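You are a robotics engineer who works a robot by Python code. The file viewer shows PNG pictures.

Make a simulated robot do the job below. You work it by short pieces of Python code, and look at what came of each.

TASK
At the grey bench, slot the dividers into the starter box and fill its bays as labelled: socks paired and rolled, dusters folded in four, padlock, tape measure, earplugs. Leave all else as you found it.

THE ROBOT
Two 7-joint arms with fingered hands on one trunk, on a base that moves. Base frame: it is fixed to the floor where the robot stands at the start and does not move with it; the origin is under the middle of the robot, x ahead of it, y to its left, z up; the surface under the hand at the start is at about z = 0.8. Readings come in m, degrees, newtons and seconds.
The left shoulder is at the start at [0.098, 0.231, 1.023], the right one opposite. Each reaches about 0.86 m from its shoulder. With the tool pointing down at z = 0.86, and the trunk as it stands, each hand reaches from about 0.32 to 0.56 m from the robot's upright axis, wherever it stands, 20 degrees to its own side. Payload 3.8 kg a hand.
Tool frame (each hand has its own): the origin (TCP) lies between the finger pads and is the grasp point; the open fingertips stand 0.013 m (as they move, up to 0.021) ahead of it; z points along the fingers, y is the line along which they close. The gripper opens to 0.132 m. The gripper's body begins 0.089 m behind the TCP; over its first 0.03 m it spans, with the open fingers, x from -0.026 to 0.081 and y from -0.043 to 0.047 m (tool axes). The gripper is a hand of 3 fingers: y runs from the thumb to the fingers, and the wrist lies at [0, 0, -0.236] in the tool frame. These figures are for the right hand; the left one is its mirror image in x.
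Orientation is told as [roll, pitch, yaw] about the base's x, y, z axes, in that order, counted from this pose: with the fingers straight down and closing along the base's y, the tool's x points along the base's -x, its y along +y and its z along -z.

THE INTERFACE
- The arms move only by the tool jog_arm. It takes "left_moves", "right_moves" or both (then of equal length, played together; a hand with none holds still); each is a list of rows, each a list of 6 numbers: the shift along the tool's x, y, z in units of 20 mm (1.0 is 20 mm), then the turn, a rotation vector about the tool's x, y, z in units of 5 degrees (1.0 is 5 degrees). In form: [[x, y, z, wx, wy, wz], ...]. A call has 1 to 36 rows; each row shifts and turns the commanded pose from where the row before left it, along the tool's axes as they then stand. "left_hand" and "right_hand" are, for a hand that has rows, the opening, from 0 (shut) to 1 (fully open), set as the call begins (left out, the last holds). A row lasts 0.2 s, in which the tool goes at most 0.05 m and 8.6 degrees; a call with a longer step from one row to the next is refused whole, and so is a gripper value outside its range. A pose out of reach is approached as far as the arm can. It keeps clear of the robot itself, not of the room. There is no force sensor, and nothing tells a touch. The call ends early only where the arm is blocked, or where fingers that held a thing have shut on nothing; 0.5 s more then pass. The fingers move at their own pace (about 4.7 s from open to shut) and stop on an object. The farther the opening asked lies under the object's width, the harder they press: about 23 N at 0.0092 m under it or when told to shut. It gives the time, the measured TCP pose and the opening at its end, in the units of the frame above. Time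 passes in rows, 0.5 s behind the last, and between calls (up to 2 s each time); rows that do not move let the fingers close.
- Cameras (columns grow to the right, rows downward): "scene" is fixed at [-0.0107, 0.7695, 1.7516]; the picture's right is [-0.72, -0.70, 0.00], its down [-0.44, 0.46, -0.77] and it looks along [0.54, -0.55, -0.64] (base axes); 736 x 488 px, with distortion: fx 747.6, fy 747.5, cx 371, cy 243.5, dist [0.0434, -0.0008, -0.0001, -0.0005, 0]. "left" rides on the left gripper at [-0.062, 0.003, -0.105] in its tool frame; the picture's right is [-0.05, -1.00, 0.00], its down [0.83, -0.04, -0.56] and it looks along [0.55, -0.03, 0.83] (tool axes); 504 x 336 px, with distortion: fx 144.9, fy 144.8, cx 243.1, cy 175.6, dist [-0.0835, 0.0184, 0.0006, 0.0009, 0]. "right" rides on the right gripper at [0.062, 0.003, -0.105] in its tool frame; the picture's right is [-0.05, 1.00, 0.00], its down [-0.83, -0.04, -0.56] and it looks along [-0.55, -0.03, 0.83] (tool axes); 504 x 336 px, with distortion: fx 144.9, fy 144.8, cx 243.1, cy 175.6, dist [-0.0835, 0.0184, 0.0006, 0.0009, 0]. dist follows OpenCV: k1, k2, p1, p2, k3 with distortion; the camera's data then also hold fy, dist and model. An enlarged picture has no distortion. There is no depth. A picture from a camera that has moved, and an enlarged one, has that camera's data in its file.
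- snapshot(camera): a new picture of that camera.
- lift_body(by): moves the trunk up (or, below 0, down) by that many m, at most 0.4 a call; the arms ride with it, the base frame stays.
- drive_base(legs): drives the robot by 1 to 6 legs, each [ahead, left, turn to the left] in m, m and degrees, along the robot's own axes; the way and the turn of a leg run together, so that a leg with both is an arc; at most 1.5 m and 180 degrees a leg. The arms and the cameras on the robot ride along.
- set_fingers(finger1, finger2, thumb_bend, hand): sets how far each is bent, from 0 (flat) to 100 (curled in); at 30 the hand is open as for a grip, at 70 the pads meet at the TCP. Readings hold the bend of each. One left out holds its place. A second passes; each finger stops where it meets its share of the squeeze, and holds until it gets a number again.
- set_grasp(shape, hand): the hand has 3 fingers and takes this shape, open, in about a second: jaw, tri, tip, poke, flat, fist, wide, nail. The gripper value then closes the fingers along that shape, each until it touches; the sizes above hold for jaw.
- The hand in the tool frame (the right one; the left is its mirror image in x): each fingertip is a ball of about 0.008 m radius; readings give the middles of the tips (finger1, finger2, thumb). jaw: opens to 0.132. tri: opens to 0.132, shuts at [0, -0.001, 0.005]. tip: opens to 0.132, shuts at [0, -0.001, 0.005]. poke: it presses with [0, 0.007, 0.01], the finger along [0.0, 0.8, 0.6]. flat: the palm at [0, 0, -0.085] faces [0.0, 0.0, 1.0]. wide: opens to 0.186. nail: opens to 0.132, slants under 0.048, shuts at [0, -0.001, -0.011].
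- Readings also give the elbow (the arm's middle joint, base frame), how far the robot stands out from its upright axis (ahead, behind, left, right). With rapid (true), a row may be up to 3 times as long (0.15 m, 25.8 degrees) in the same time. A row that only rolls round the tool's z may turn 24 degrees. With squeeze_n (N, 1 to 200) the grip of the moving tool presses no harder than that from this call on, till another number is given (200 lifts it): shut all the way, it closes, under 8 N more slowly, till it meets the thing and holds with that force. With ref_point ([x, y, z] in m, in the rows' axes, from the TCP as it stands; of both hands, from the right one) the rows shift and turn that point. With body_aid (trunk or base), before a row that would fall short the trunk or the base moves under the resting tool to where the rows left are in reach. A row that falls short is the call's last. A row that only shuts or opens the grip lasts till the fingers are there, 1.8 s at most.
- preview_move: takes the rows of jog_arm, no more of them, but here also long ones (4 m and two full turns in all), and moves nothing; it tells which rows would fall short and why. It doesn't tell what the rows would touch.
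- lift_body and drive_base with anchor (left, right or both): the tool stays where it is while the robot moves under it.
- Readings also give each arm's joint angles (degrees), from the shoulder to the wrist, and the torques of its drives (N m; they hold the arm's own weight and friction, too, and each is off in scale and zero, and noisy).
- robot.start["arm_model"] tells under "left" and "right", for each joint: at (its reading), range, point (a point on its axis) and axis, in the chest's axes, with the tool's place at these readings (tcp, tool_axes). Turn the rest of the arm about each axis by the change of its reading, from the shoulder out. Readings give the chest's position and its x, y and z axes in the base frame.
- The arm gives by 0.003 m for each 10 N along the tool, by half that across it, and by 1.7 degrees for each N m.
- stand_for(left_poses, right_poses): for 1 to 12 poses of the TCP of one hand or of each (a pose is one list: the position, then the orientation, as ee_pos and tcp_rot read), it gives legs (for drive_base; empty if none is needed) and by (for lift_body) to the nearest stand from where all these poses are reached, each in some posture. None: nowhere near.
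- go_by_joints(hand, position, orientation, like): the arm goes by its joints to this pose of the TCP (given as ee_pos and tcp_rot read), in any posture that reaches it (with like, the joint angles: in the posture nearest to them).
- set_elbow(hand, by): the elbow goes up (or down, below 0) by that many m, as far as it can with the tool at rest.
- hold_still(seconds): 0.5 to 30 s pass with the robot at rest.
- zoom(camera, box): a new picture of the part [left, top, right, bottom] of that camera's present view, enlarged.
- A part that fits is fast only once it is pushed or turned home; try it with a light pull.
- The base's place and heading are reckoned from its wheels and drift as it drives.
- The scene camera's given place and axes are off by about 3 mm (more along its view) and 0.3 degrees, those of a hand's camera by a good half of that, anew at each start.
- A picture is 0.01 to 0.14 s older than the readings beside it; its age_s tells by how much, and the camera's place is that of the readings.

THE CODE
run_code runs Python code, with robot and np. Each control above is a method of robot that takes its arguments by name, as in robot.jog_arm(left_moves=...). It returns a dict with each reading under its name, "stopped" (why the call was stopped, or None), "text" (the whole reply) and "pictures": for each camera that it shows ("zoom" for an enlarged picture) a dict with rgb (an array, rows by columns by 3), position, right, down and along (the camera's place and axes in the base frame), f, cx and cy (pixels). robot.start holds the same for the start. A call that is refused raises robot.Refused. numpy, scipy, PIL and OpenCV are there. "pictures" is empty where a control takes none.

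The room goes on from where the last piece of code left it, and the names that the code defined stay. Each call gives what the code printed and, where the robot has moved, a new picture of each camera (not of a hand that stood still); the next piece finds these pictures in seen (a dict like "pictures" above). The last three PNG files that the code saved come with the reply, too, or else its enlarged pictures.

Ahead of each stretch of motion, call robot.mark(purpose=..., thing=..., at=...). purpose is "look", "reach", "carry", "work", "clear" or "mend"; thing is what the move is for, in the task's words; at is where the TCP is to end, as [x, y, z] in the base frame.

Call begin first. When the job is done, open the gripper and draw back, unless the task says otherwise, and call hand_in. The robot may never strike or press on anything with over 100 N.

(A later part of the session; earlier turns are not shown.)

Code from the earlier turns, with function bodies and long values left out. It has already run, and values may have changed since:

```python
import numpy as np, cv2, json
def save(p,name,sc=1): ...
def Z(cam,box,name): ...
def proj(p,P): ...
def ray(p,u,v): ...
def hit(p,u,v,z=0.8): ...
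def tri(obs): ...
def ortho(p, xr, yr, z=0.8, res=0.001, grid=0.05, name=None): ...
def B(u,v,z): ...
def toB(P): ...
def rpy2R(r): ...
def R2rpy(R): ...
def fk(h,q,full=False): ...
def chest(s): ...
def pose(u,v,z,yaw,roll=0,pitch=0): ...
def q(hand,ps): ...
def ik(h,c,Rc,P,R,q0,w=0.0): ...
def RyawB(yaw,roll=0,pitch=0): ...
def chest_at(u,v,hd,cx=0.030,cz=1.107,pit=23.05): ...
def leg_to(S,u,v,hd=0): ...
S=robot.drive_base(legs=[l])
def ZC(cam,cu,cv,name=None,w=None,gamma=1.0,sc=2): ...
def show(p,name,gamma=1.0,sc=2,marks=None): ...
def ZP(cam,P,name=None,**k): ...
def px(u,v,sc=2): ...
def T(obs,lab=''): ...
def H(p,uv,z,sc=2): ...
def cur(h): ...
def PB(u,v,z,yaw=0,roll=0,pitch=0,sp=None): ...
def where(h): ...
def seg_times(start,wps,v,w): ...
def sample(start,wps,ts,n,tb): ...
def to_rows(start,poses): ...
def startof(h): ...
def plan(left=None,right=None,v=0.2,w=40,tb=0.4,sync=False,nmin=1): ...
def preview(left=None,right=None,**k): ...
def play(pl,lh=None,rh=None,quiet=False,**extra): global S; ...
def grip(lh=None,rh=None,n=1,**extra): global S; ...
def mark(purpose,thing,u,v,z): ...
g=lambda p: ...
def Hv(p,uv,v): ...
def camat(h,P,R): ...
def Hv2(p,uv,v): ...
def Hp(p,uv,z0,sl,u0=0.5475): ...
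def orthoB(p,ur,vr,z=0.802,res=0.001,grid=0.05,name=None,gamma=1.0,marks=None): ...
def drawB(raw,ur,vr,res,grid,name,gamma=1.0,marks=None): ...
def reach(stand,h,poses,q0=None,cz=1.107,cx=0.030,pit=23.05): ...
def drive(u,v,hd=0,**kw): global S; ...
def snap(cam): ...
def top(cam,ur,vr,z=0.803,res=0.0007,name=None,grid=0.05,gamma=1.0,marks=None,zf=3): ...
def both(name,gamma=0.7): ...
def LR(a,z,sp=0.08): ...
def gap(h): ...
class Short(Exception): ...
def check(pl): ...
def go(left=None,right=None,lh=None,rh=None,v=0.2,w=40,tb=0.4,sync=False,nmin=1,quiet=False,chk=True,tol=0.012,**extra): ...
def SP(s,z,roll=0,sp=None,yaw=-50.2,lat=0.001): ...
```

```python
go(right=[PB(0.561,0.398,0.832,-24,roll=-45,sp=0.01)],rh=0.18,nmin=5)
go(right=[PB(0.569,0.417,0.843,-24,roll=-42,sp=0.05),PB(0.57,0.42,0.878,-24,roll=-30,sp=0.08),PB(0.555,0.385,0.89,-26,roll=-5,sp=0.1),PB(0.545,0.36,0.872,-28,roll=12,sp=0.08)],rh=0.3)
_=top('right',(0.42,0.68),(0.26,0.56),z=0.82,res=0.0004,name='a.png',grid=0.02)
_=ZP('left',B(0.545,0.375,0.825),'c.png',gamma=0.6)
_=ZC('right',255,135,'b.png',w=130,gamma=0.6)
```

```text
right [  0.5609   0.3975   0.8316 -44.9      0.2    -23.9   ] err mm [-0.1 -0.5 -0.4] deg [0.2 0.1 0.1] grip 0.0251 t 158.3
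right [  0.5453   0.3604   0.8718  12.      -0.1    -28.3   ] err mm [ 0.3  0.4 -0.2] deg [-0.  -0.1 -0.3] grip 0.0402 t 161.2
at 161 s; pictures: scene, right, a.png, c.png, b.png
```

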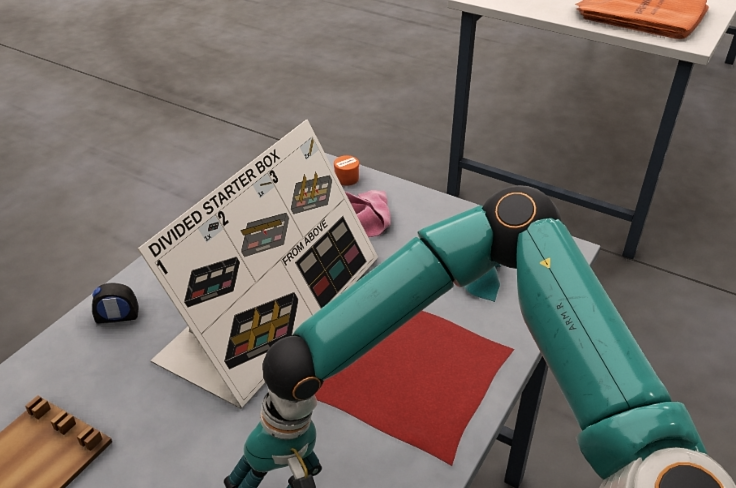

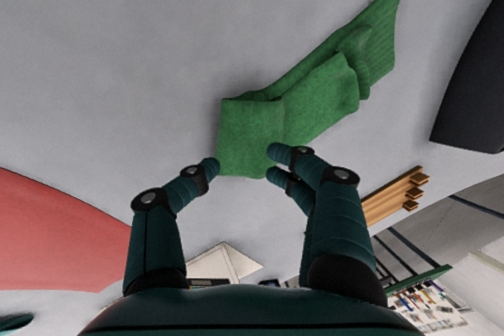

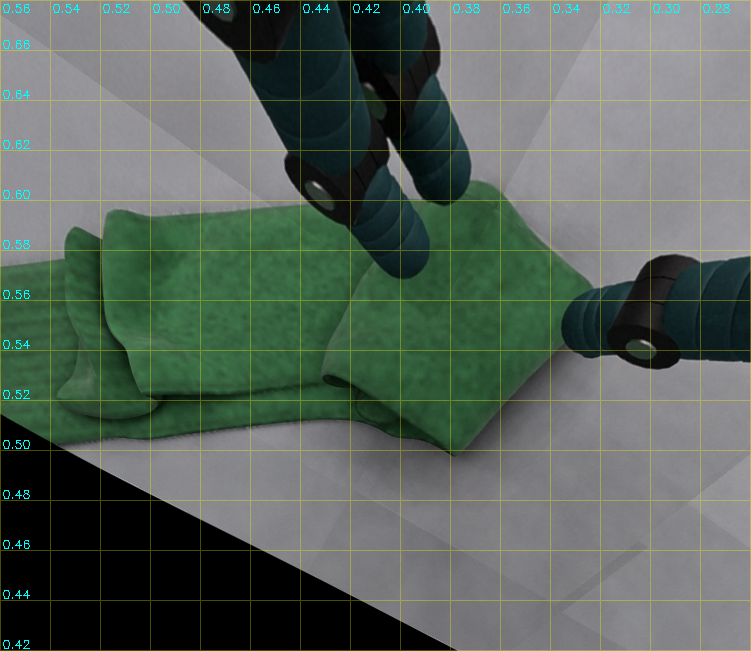

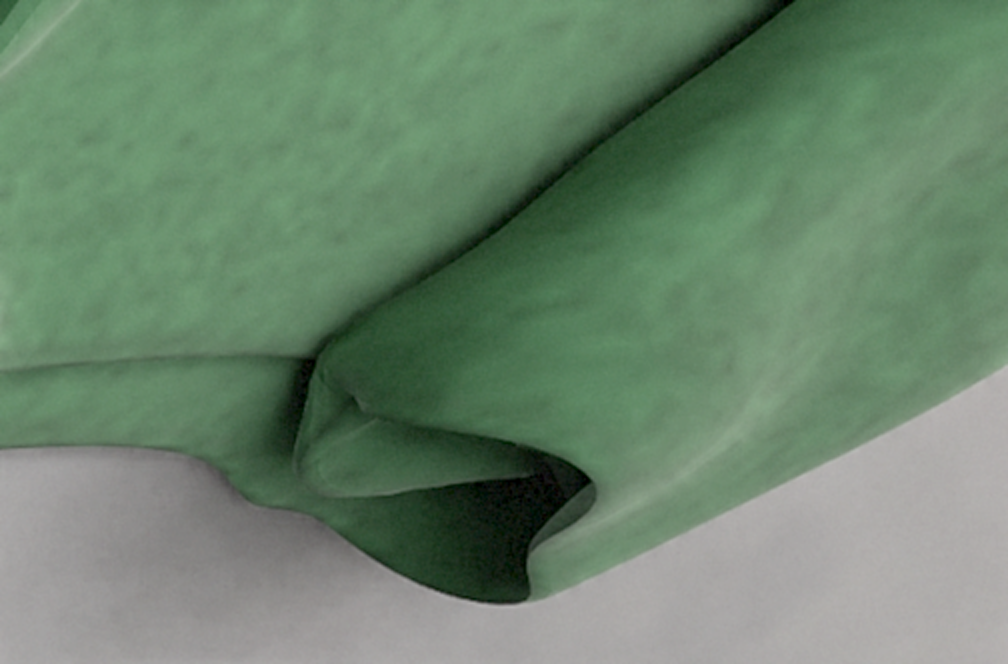

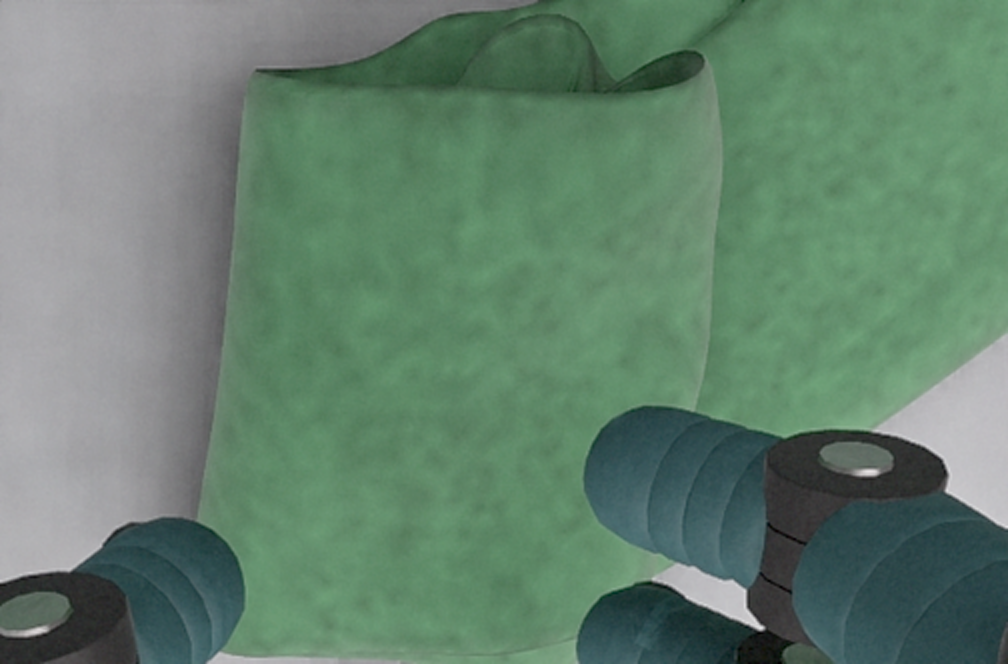

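```python
def RP(c,yaw,s,z,roll,sp=None):
    d=np.array([-np.sin(np.radians(yaw)),np.cos(np.radians(yaw))]); return PB(*(np.array(c)+s*d),z,yaw,roll=roll,sp=sp)
c3=(0.5325,0.350); y3=-38
mark('work','socks',0.552,0.465,0.835)
wps=[RP(c3,y3,0.006,0.85,24,0.06),RP(c3,y3,0.012,0.824,27,0.04)]
go(right=wps,rh=0.31,w=25)
_=ZC('right',243,160,'c.png',w=150,gamma=0.7)
go(right=[RP(c3,y3,0.028,0.8145,27,0.013)],rh=0,tb=0.2)
print(gap('right'))
_=ZC('right',243,150,'a.png',w=150,gamma=0.7)
go(right=[RP(c3,y3,0.033,0.836,17,0.05),PB(0.556,0.392,0.86,-30,roll=-3,sp=0.05),PB(0.557,0.42,0.862,-18,roll=-20,sp=0.05)],w=25)
print(gap('right'))
_=ZC('right',243,140,'b.png',w=150,gamma=0.6)
```

```text
right [  0.5399   0.3591   0.8257  26.8      0.     -38.1   ] err mm [-0.  -0.4  1.7] deg [-0.2  0.1 -0.1] grip 0.0408 t 163.5
right [  0.5505   0.3727   0.8183  27.4     -0.1    -38.    ] err mm [0.8 0.6 3.8] deg [ 0.3 -0.3  0. ] grip 0.0062 t 165.8
[0.0219 0.0236]
right [  0.5575   0.4193   0.8608 -20.1      0.     -18.2   ] err mm [ 0.5 -0.7 -1.2] deg [-0.1  0.  -0.2] grip 0.0054 t 169.4
[0.0203 0.0206]
at 169 s; pictures: scene, right, c.png, a.png, b.png
```

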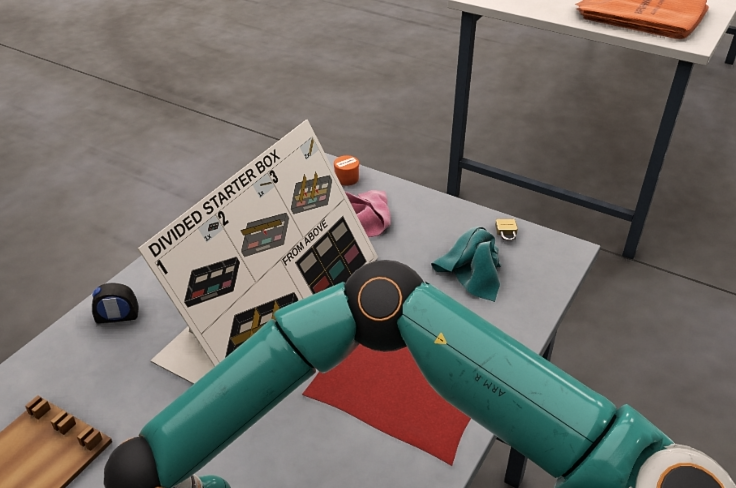

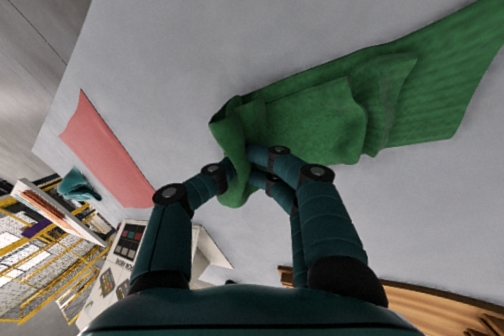

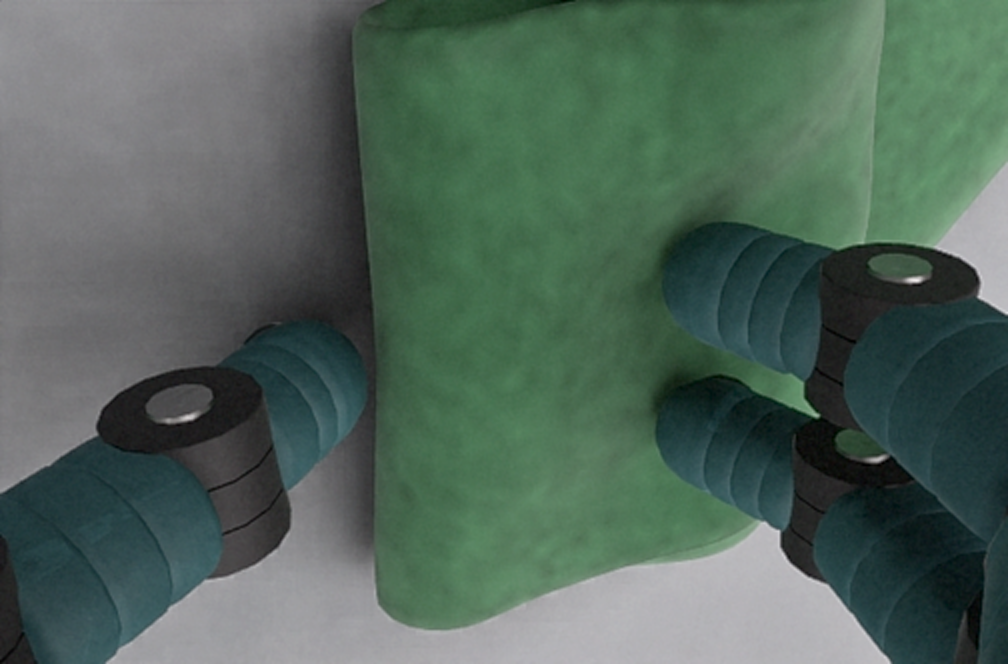

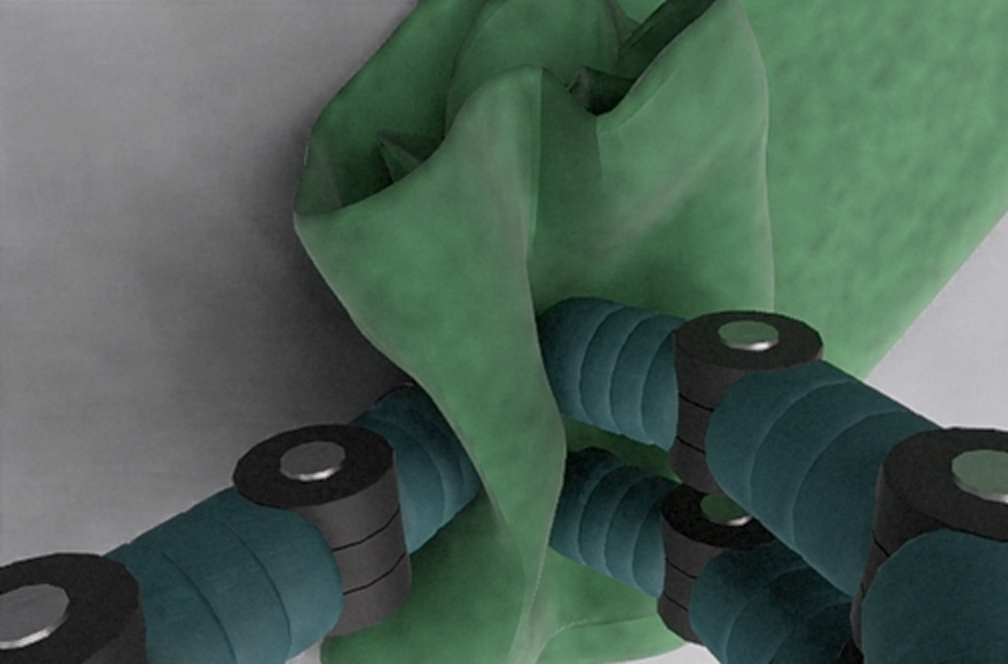

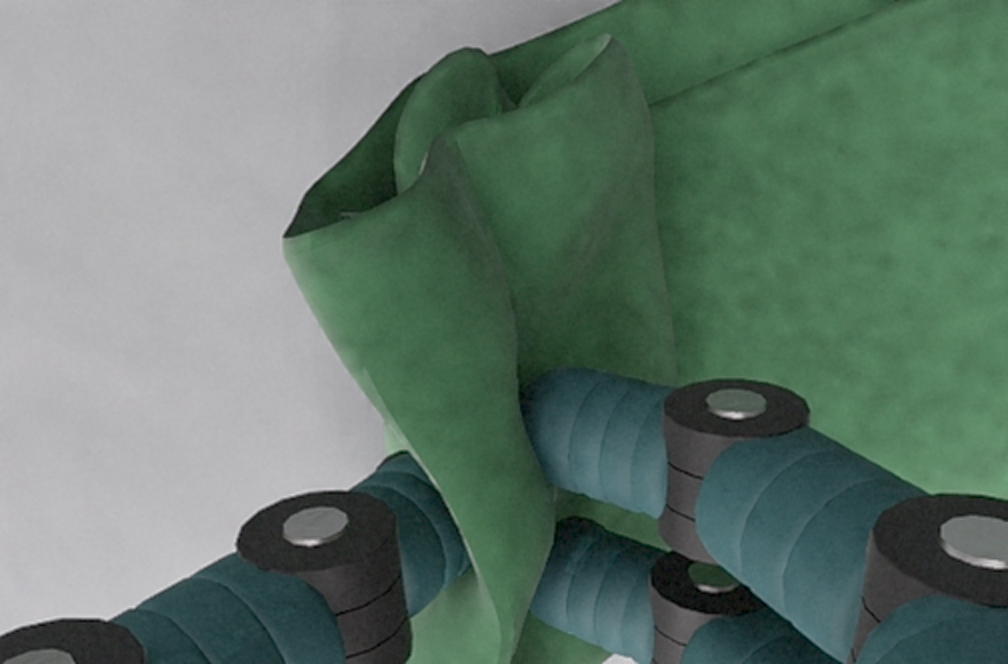

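```python
go(right=[PB(0.556,0.44,0.848,-12,roll=-32,sp=0.04),PB(0.553,0.462,0.840,-6,roll=-41,sp=0.04),PB(0.551,0.478,0.833,-3,roll=-45,sp=0.03)],w=25)
print(gap('right'))
_=ZC('right',243,140,'b.png',w=150,gamma=0.6)
_=ZP('left',B(0.53,0.46,0.825),'c.png',gamma=0.6)
```

```text
right [  0.5512   0.4775   0.8318 -45.1      0.1     -3.3   ] err mm [ 0.2 -0.5 -1.2] deg [-0.1  0.1 -0.3] grip 0.0051 t 171.9
[0.0203 0.0201]
at 173 s; pictures: scene, right, b.png, c.png
```

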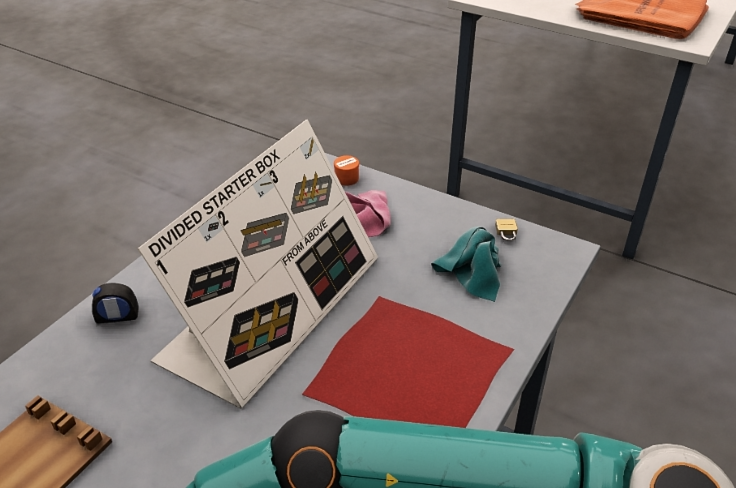

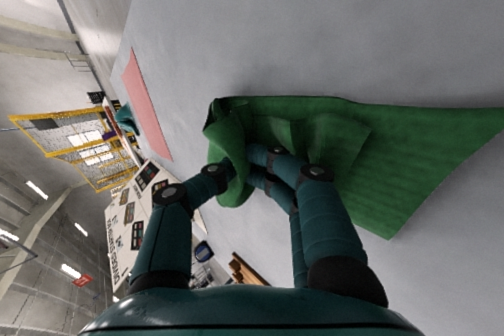

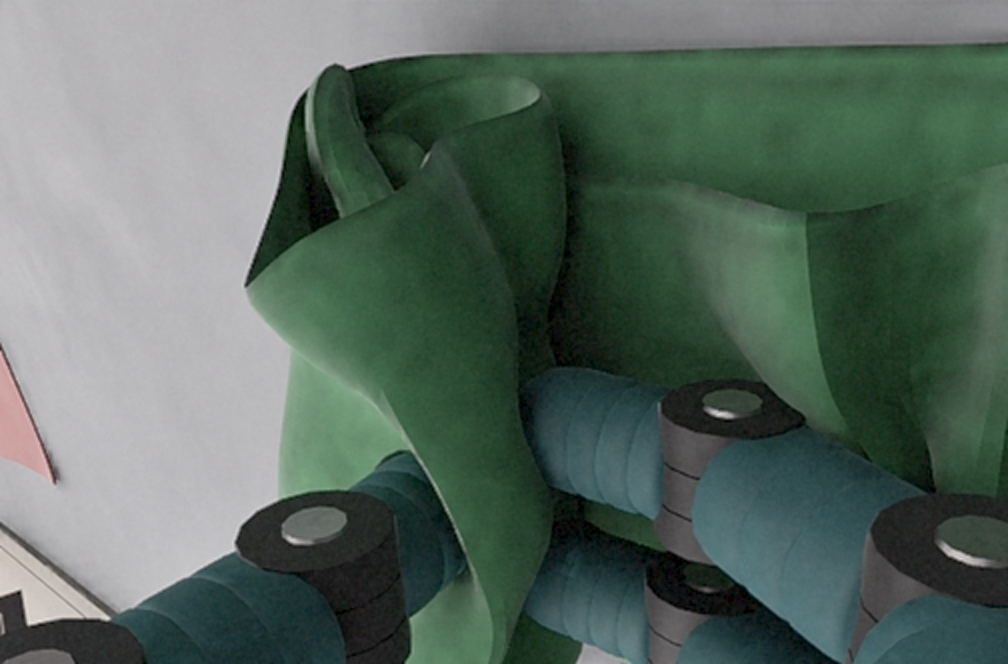

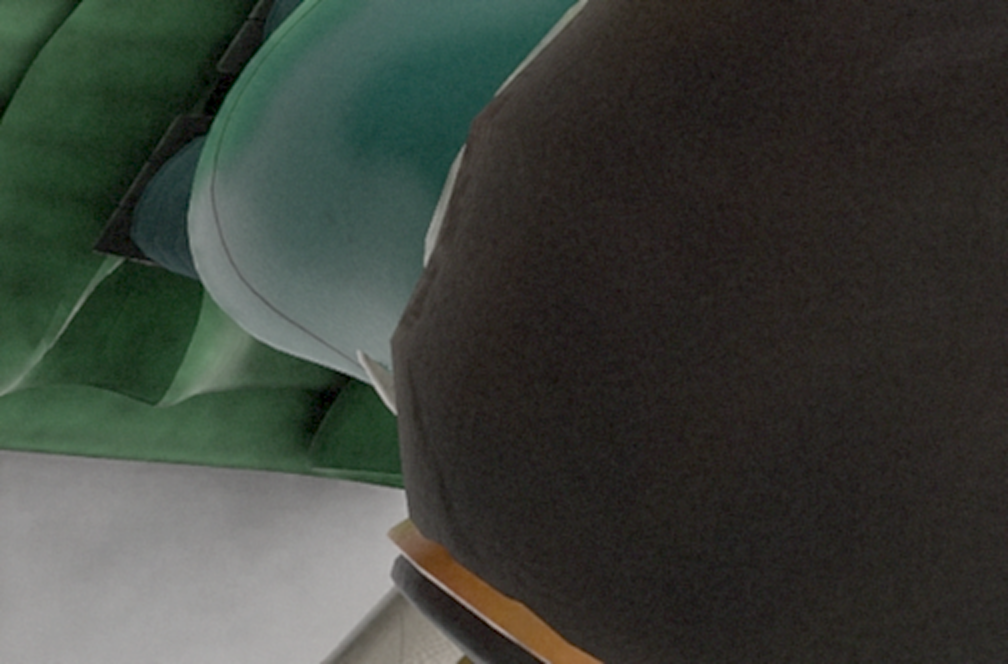

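```python
go(right=[PB(0.551,0.487,0.834,-3,roll=-45,sp=0.01)],rh=0.2,nmin=5,left=[PB(0.50,0.86,0.98,0)])
go(right=[PB(0.551,0.503,0.848,-3,roll=-42,sp=0.05),PB(0.551,0.505,0.882,-3,roll=-30,sp=0.08),PB(0.55,0.47,0.895,-5,roll=-5,sp=0.1),PB(0.548,0.44,0.877,-8,roll=14,sp=0.08)],rh=0.33)
_=top('right',(0.44,0.68),(0.34,0.64),z=0.82,res=0.0004,name='a.png',grid=0.02)
_=ZP('left',B(0.545,0.47,0.825),'c.png',gamma=0.6)
_=ZC('right',255,135,'b.png',w=150,gamma=0.6)
```

```text
left [ 0.5     0.8602  0.98    0.     -0.2    -0.1   ] err mm [0.  0.2 0. ] deg [-0.  -0.2 -0.1] grip 0.0502 t 174.7
right [  0.5511   0.4863   0.8329 -45.       0.1     -3.2   ] err mm [ 0.1 -0.7 -1.1] deg [ 0.   0.1 -0.2] grip 0.0284 t 174.7
right [ 0.548   0.4398  0.8769 13.9     0.1    -7.9   ] err mm [-0.  -0.2 -0.1] deg [-0.1  0.1  0.1] grip 0.0437 t 177.6
at 178 s; pictures: scene, right, left, a.png, c.png, b.png
```

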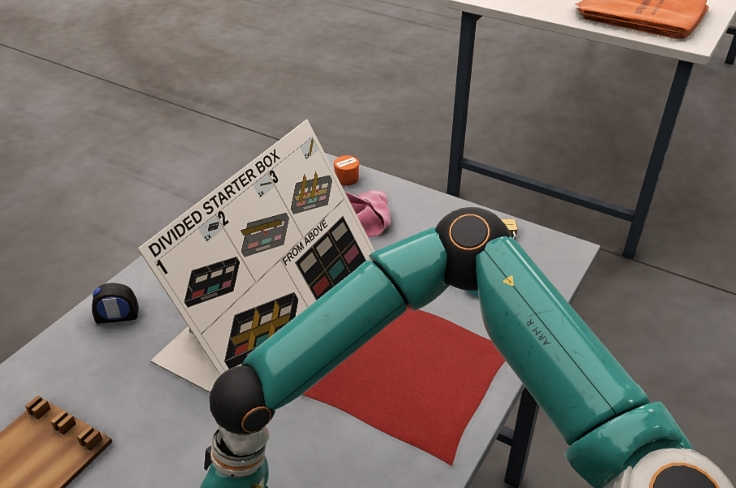

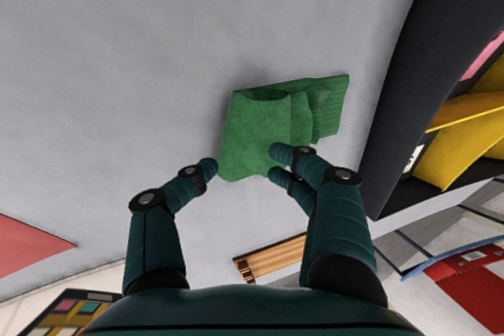

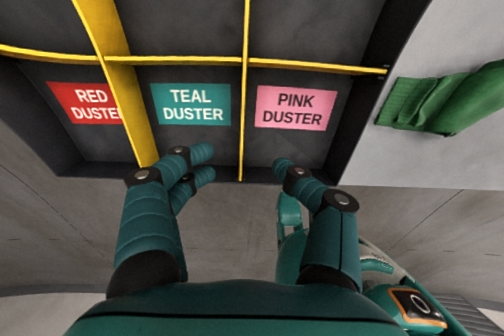

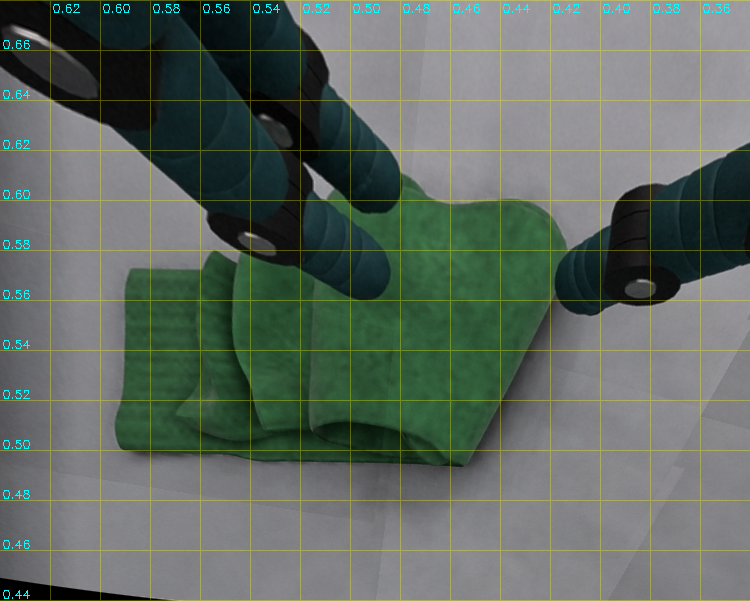

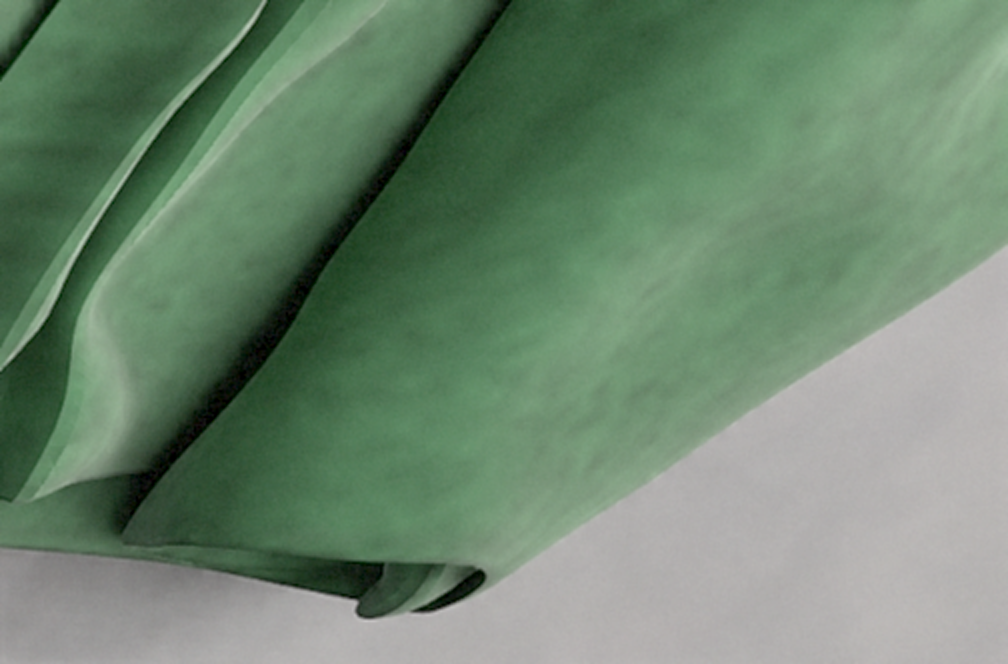

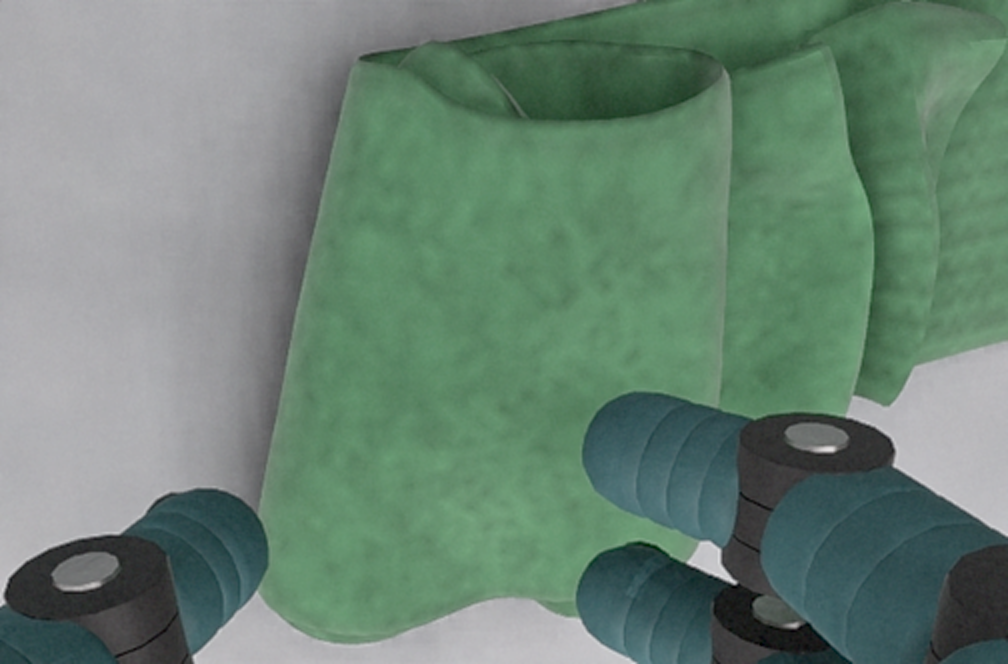

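```python
c4=(0.542,0.431); y4=-16
for o in reach((0.13,0.66,0),'right',[RP(c4,y4,0.016,0.826,27),PB(0.545,0.57,0.835,0,roll=-45),PB(0.68,0.77,0.84,0),PB(0.68,0.77,0.95,0)]): print(o)
mark('work','socks',0.545,0.565,0.835)
drive(0.13,0.66,anchor='right')
print(where('right'),where('left'),S['right_joint angles'])
_=top('right',(0.44,0.68),(0.34,0.64),z=0.82,res=0.0004,name='a.png',grid=0.02)
```

```text
(0, 0, [113, 92, -111, 127, 100, -35, -27])
(0, 0, [129, 18, -115, 91, 108, -95, -1])
(0, 0, [122, 12, -99, 50, 112, -75, -30])
(0, 0, [130, 15, -93, 49, 115, -86, -31])
base [0.1285 0.659 ] 0.3 None t 181.5
[ 0.5467  0.4389  0.8759 13.9     0.     -8.1   ] [ 0.5785  1.0021  0.9801  0.1    -0.2     0.2   ] [123.5, 89.1, -108.2, 125.8, 103.7, -55.7, -27.0]
at 182 s; pictures: scene, left, a.png
```

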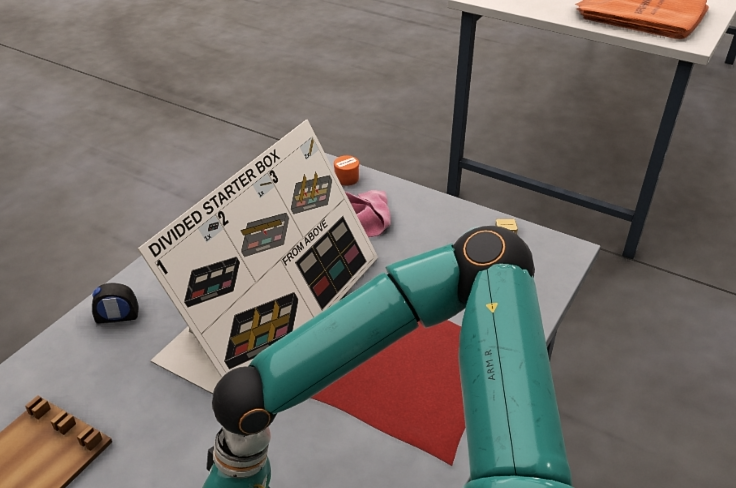

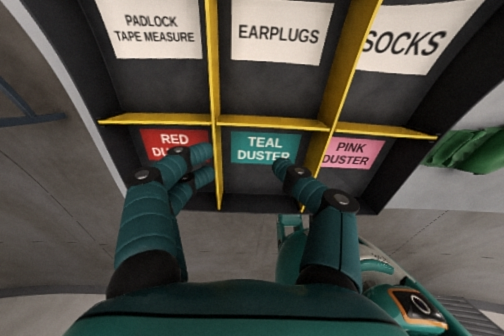

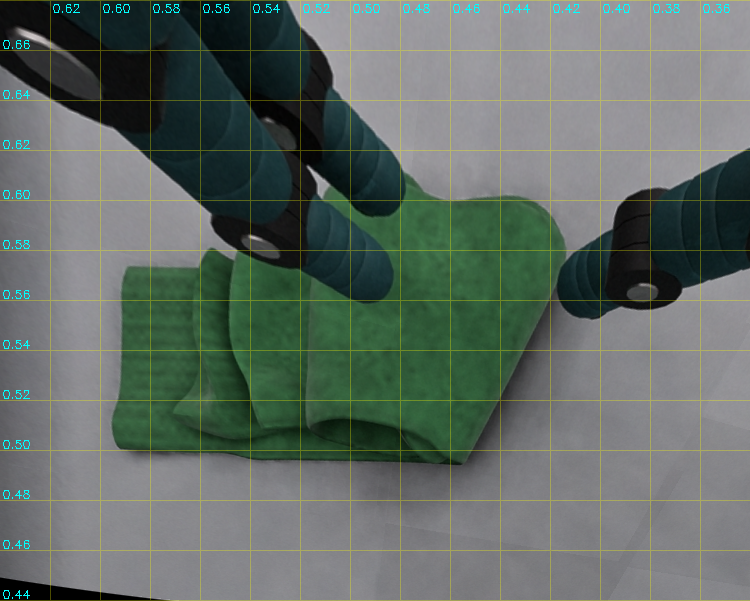

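```python
c4=(0.543,0.433)
wps=[RP(c4,y4,0.010,0.853,24,0.06),RP(c4,y4,0.016,0.826,27,0.04)]
go(right=wps,rh=0.37,w=25)
_=ZC('right',243,160,'c.png',w=150,gamma=0.7)
go(right=[RP(c4,y4,0.035,0.8148,27,0.013)],rh=0,tb=0.2)
print(gap('right'))
_=ZC('right',243,150,'a.png',w=150,gamma=0.7)
go(right=[RP(c4,y4,0.04,0.838,17,0.05),PB(0.551,0.487,0.862,-10,roll=-3,sp=0.05),PB(0.547,0.508,0.864,-4,roll=-20,sp=0.05)],w=25)
print(gap('right'))
_=ZC('right',243,140,'b.png',w=170,gamma=0.6)
```

```text
right [  0.5476   0.4475   0.8279  26.7     -0.1    -16.    ] err mm [ 0.2 -0.9  1.9] deg [-0.3 -0.  -0. ] grip 0.0483 t 183.8
right [  0.5532   0.4672   0.8194  27.4     -0.2    -15.9   ] err mm [0.5 0.6 4.6] deg [ 0.3 -0.3  0.1] grip 0.0116 t 186.2
[0.0245 0.0233]
right [  0.5477   0.5079   0.864  -20.      -0.1     -4.    ] err mm [ 0.7 -0.1  0. ] deg [-0.  -0.1 -0. ] grip 0.0105 t 189.4
[0.0226 0.0223]
at 189 s; pictures: scene, right, c.png, a.png, b.png
```

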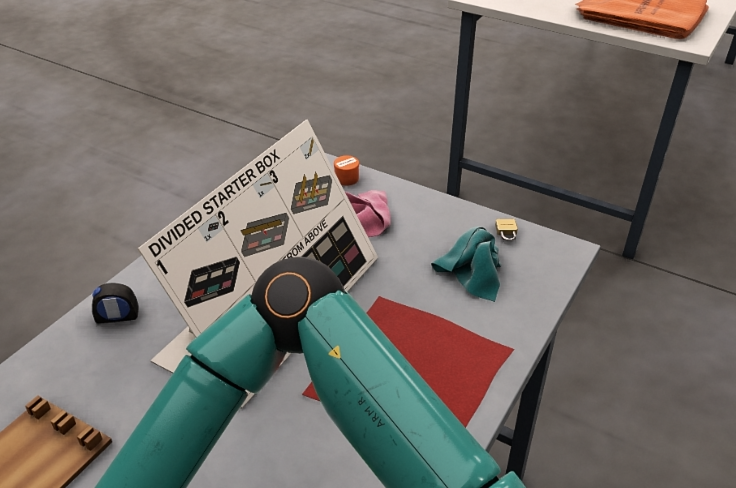

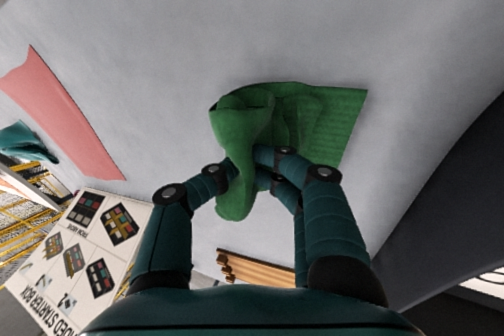

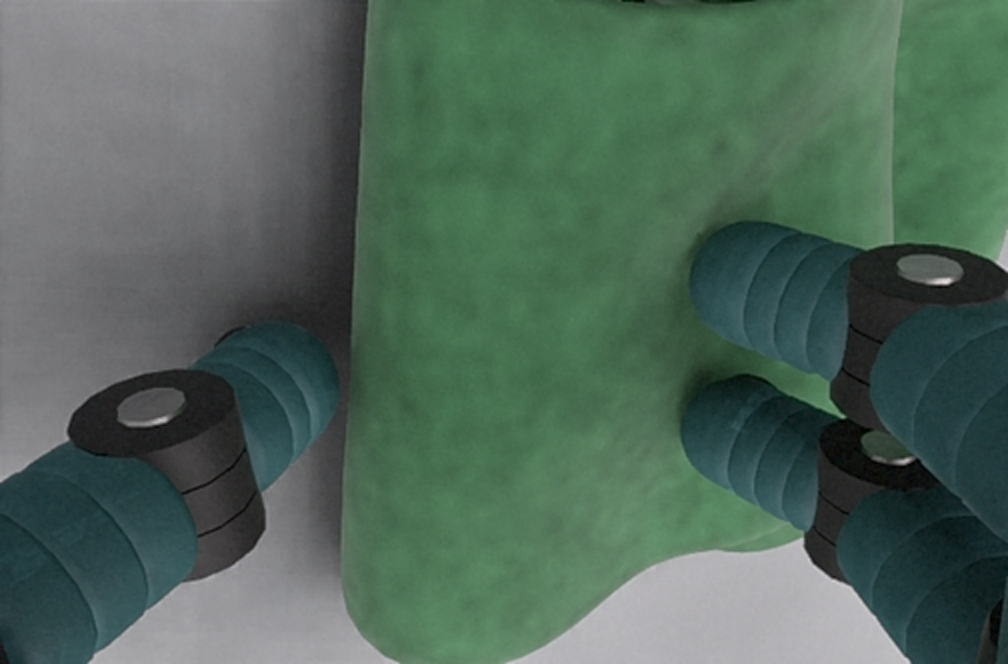

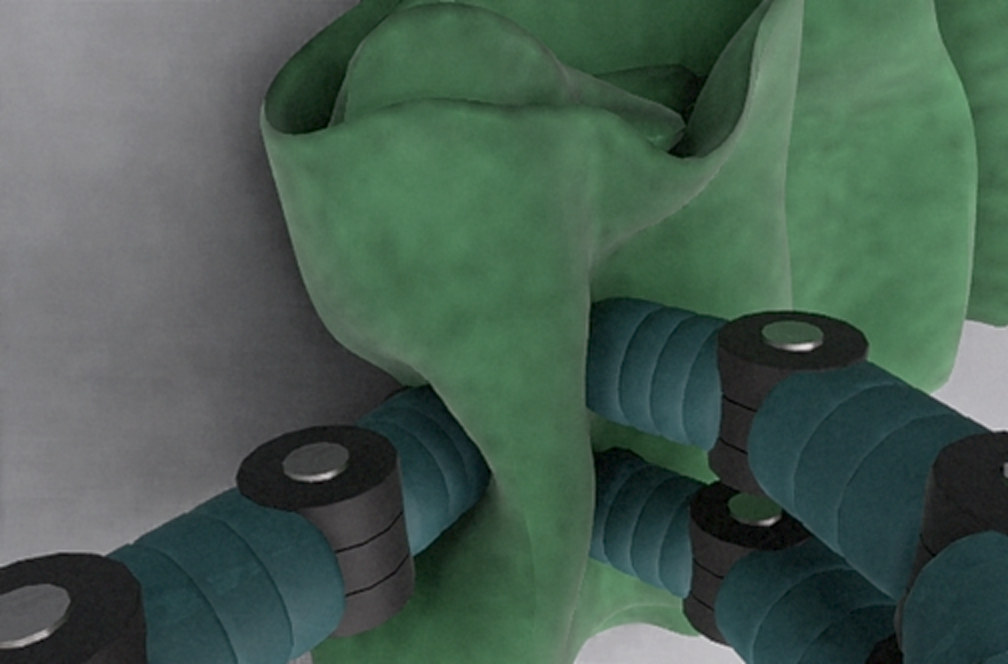

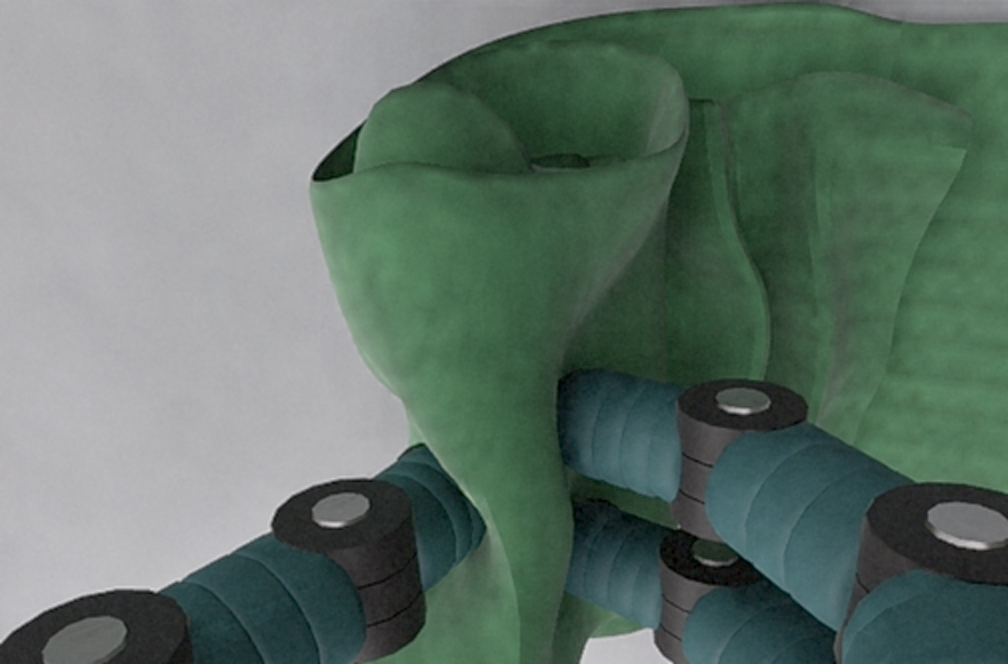

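```python
go(right=[PB(0.545,0.527,0.851,-1,roll=-30,sp=0.04),PB(0.543,0.548,0.843,1,roll=-37,sp=0.04),PB(0.542,0.563,0.836,2,roll=-38,sp=0.03)],w=25)
print(gap('right'))
_=ZC('right',243,140,'b.png',w=170,gamma=0.6)
go(right=[PB(0.542,0.570,0.837,2,roll=-38,sp=0.01)],rh=0.25,nmin=5)
go(right=[PB(0.542,0.583,0.853,2,roll=-35,sp=0.05),PB(0.542,0.583,0.888,2,roll=-22,sp=0.08),PB(0.542,0.55,0.895,0,roll=0,sp=0.1)],rh=0.7)
_=top('right',(0.44,0.68),(0.40,0.70),z=0.82,res=0.0004,name='a.png',grid=0.02)
_=ZC('right',245,130,'c.png',w=120,gamma=0.6)
```

```text
right [  0.5422   0.563    0.8362 -37.7     -0.1      1.9   ] err mm [ 0.2 -0.   0.2] deg [ 0.3 -0.1 -0.1] grip 0.0103 t 191.8
[0.022  0.0223]
right [  0.5426   0.5703   0.8365 -37.8      0.       1.9   ] err mm [ 0.6  0.3 -0.5] deg [ 0.2  0.  -0.1] grip 0.0343 t 194.5
right [0.5427 0.5499 0.8947 0.     0.     0.1   ] err mm [ 0.7 -0.1 -0.3] deg [0.  0.  0.1] grip 0.0915 t 197.0
at 197 s; pictures: scene, right, b.png, a.png, c.png
```

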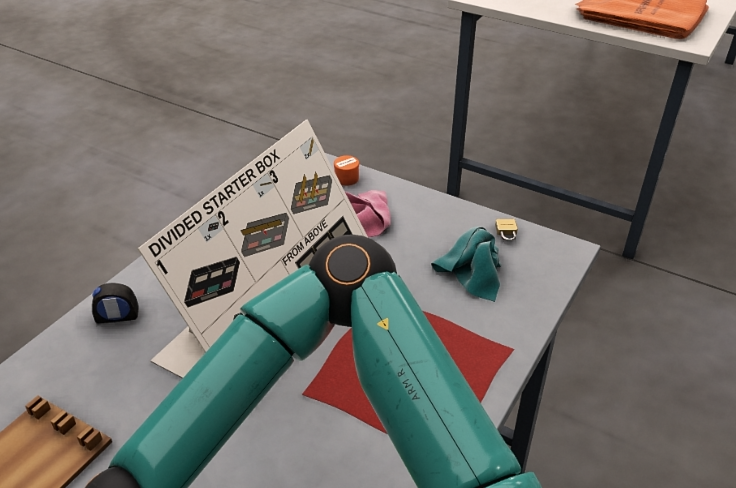

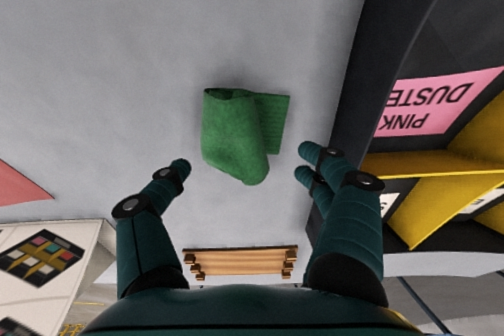

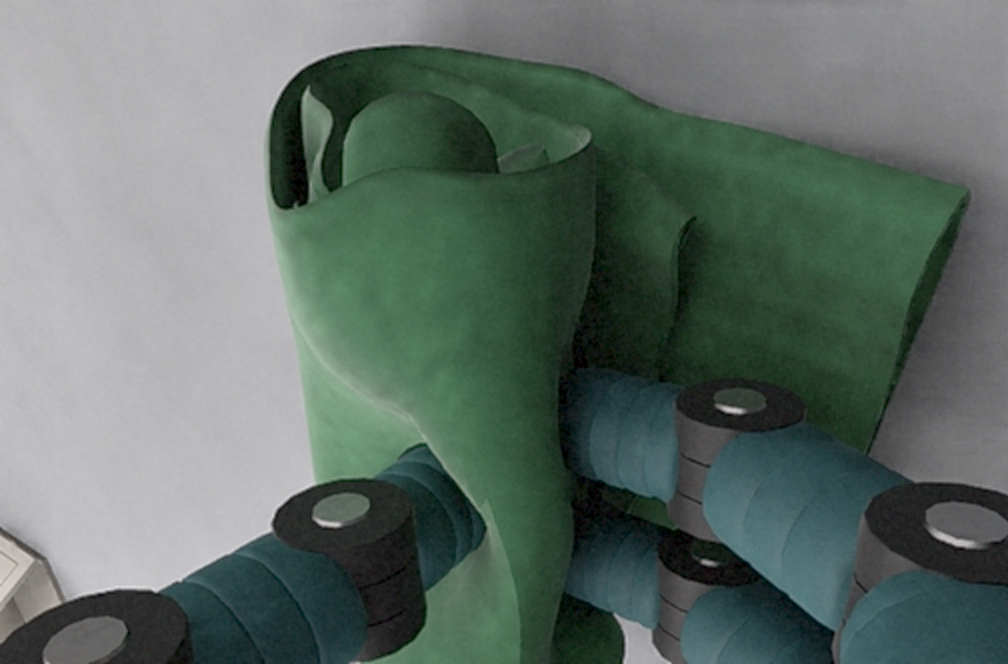

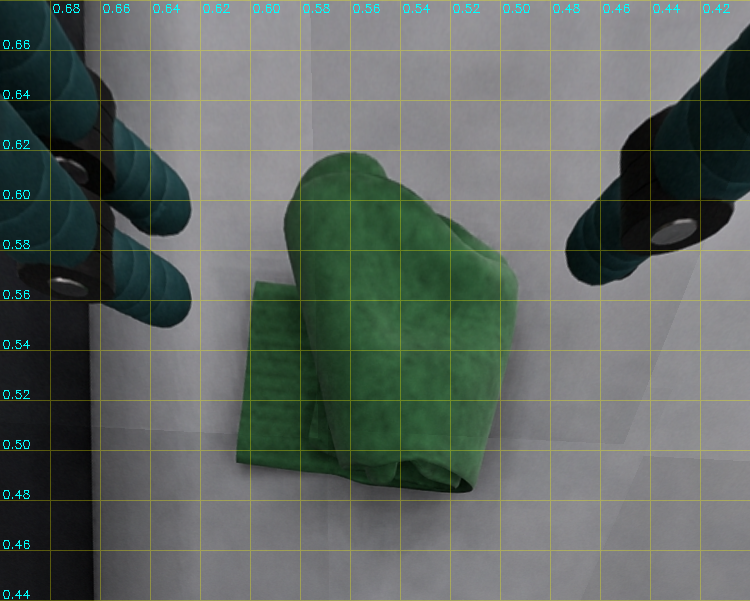

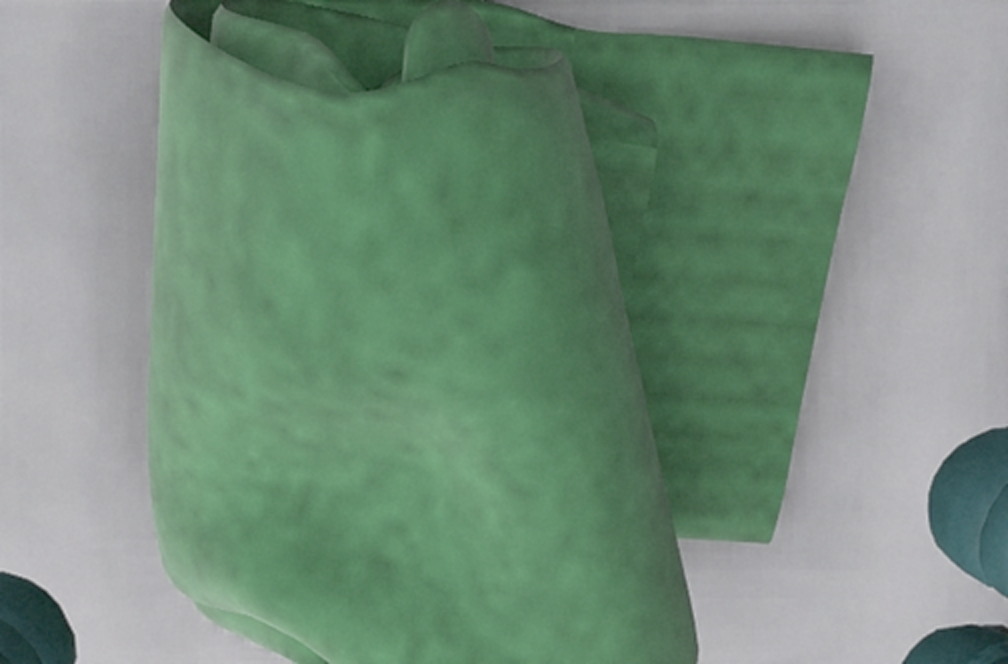

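```python
mark('reach','socks',0.540,0.548,0.814)
go(right=[PB(0.540,0.548,0.845,-3,sp=0.08),PB(0.540,0.548,0.8135,-3,sp=0.05)],rh=0.84,nmin=7)
_=ZC('right',243,160,'c.png',w=220,gamma=0.7)
go(right=[PB(0.540,0.548,0.8135,-3)],rh=0.0,nmin=19)
print(gap('right'),S['right_fingertips'])
_=ZC('right',243,150,'a.png',w=170,gamma=0.6)
mark('carry','socks',0.68,0.76,0.84)
go(right=[PB(0.540,0.548,0.85,-3,sp=0.06),PB(0.56,0.56,0.94,-3,roll=-8,sp=0.1)])
print(gap('right'))
_=ZP('left',B(0.56,0.56,0.93),'b.png',gamma=0.6)
```

```text
right [ 0.5407  0.5483  0.8135  0.      0.2    -2.9   ] err mm [0.7 0.3 0. ] deg [0.  0.2 0.1] grip 0.1107 t 199.0
right [ 0.5407  0.5481  0.8141  0.      0.1    -2.9   ] err mm [0.7 0.1 0.6] deg [0.  0.1 0.1] grip 0.0078 t 207.7
[0.025  0.0245] [[0.0117, 0.0072, 0.0048], [-0.0123, 0.0067, 0.0051], [0.0011, -0.0178, 0.0043]]
right [ 0.5601  0.5605  0.9397 -8.1     0.1    -2.9   ] err mm [ 0.1  0.5 -0.3] deg [-0.1  0.1  0.1] grip 0.0073 t 210.3
[0.025  0.0245]
at 210 s; pictures: scene, right, c.png, a.png, b.png
```

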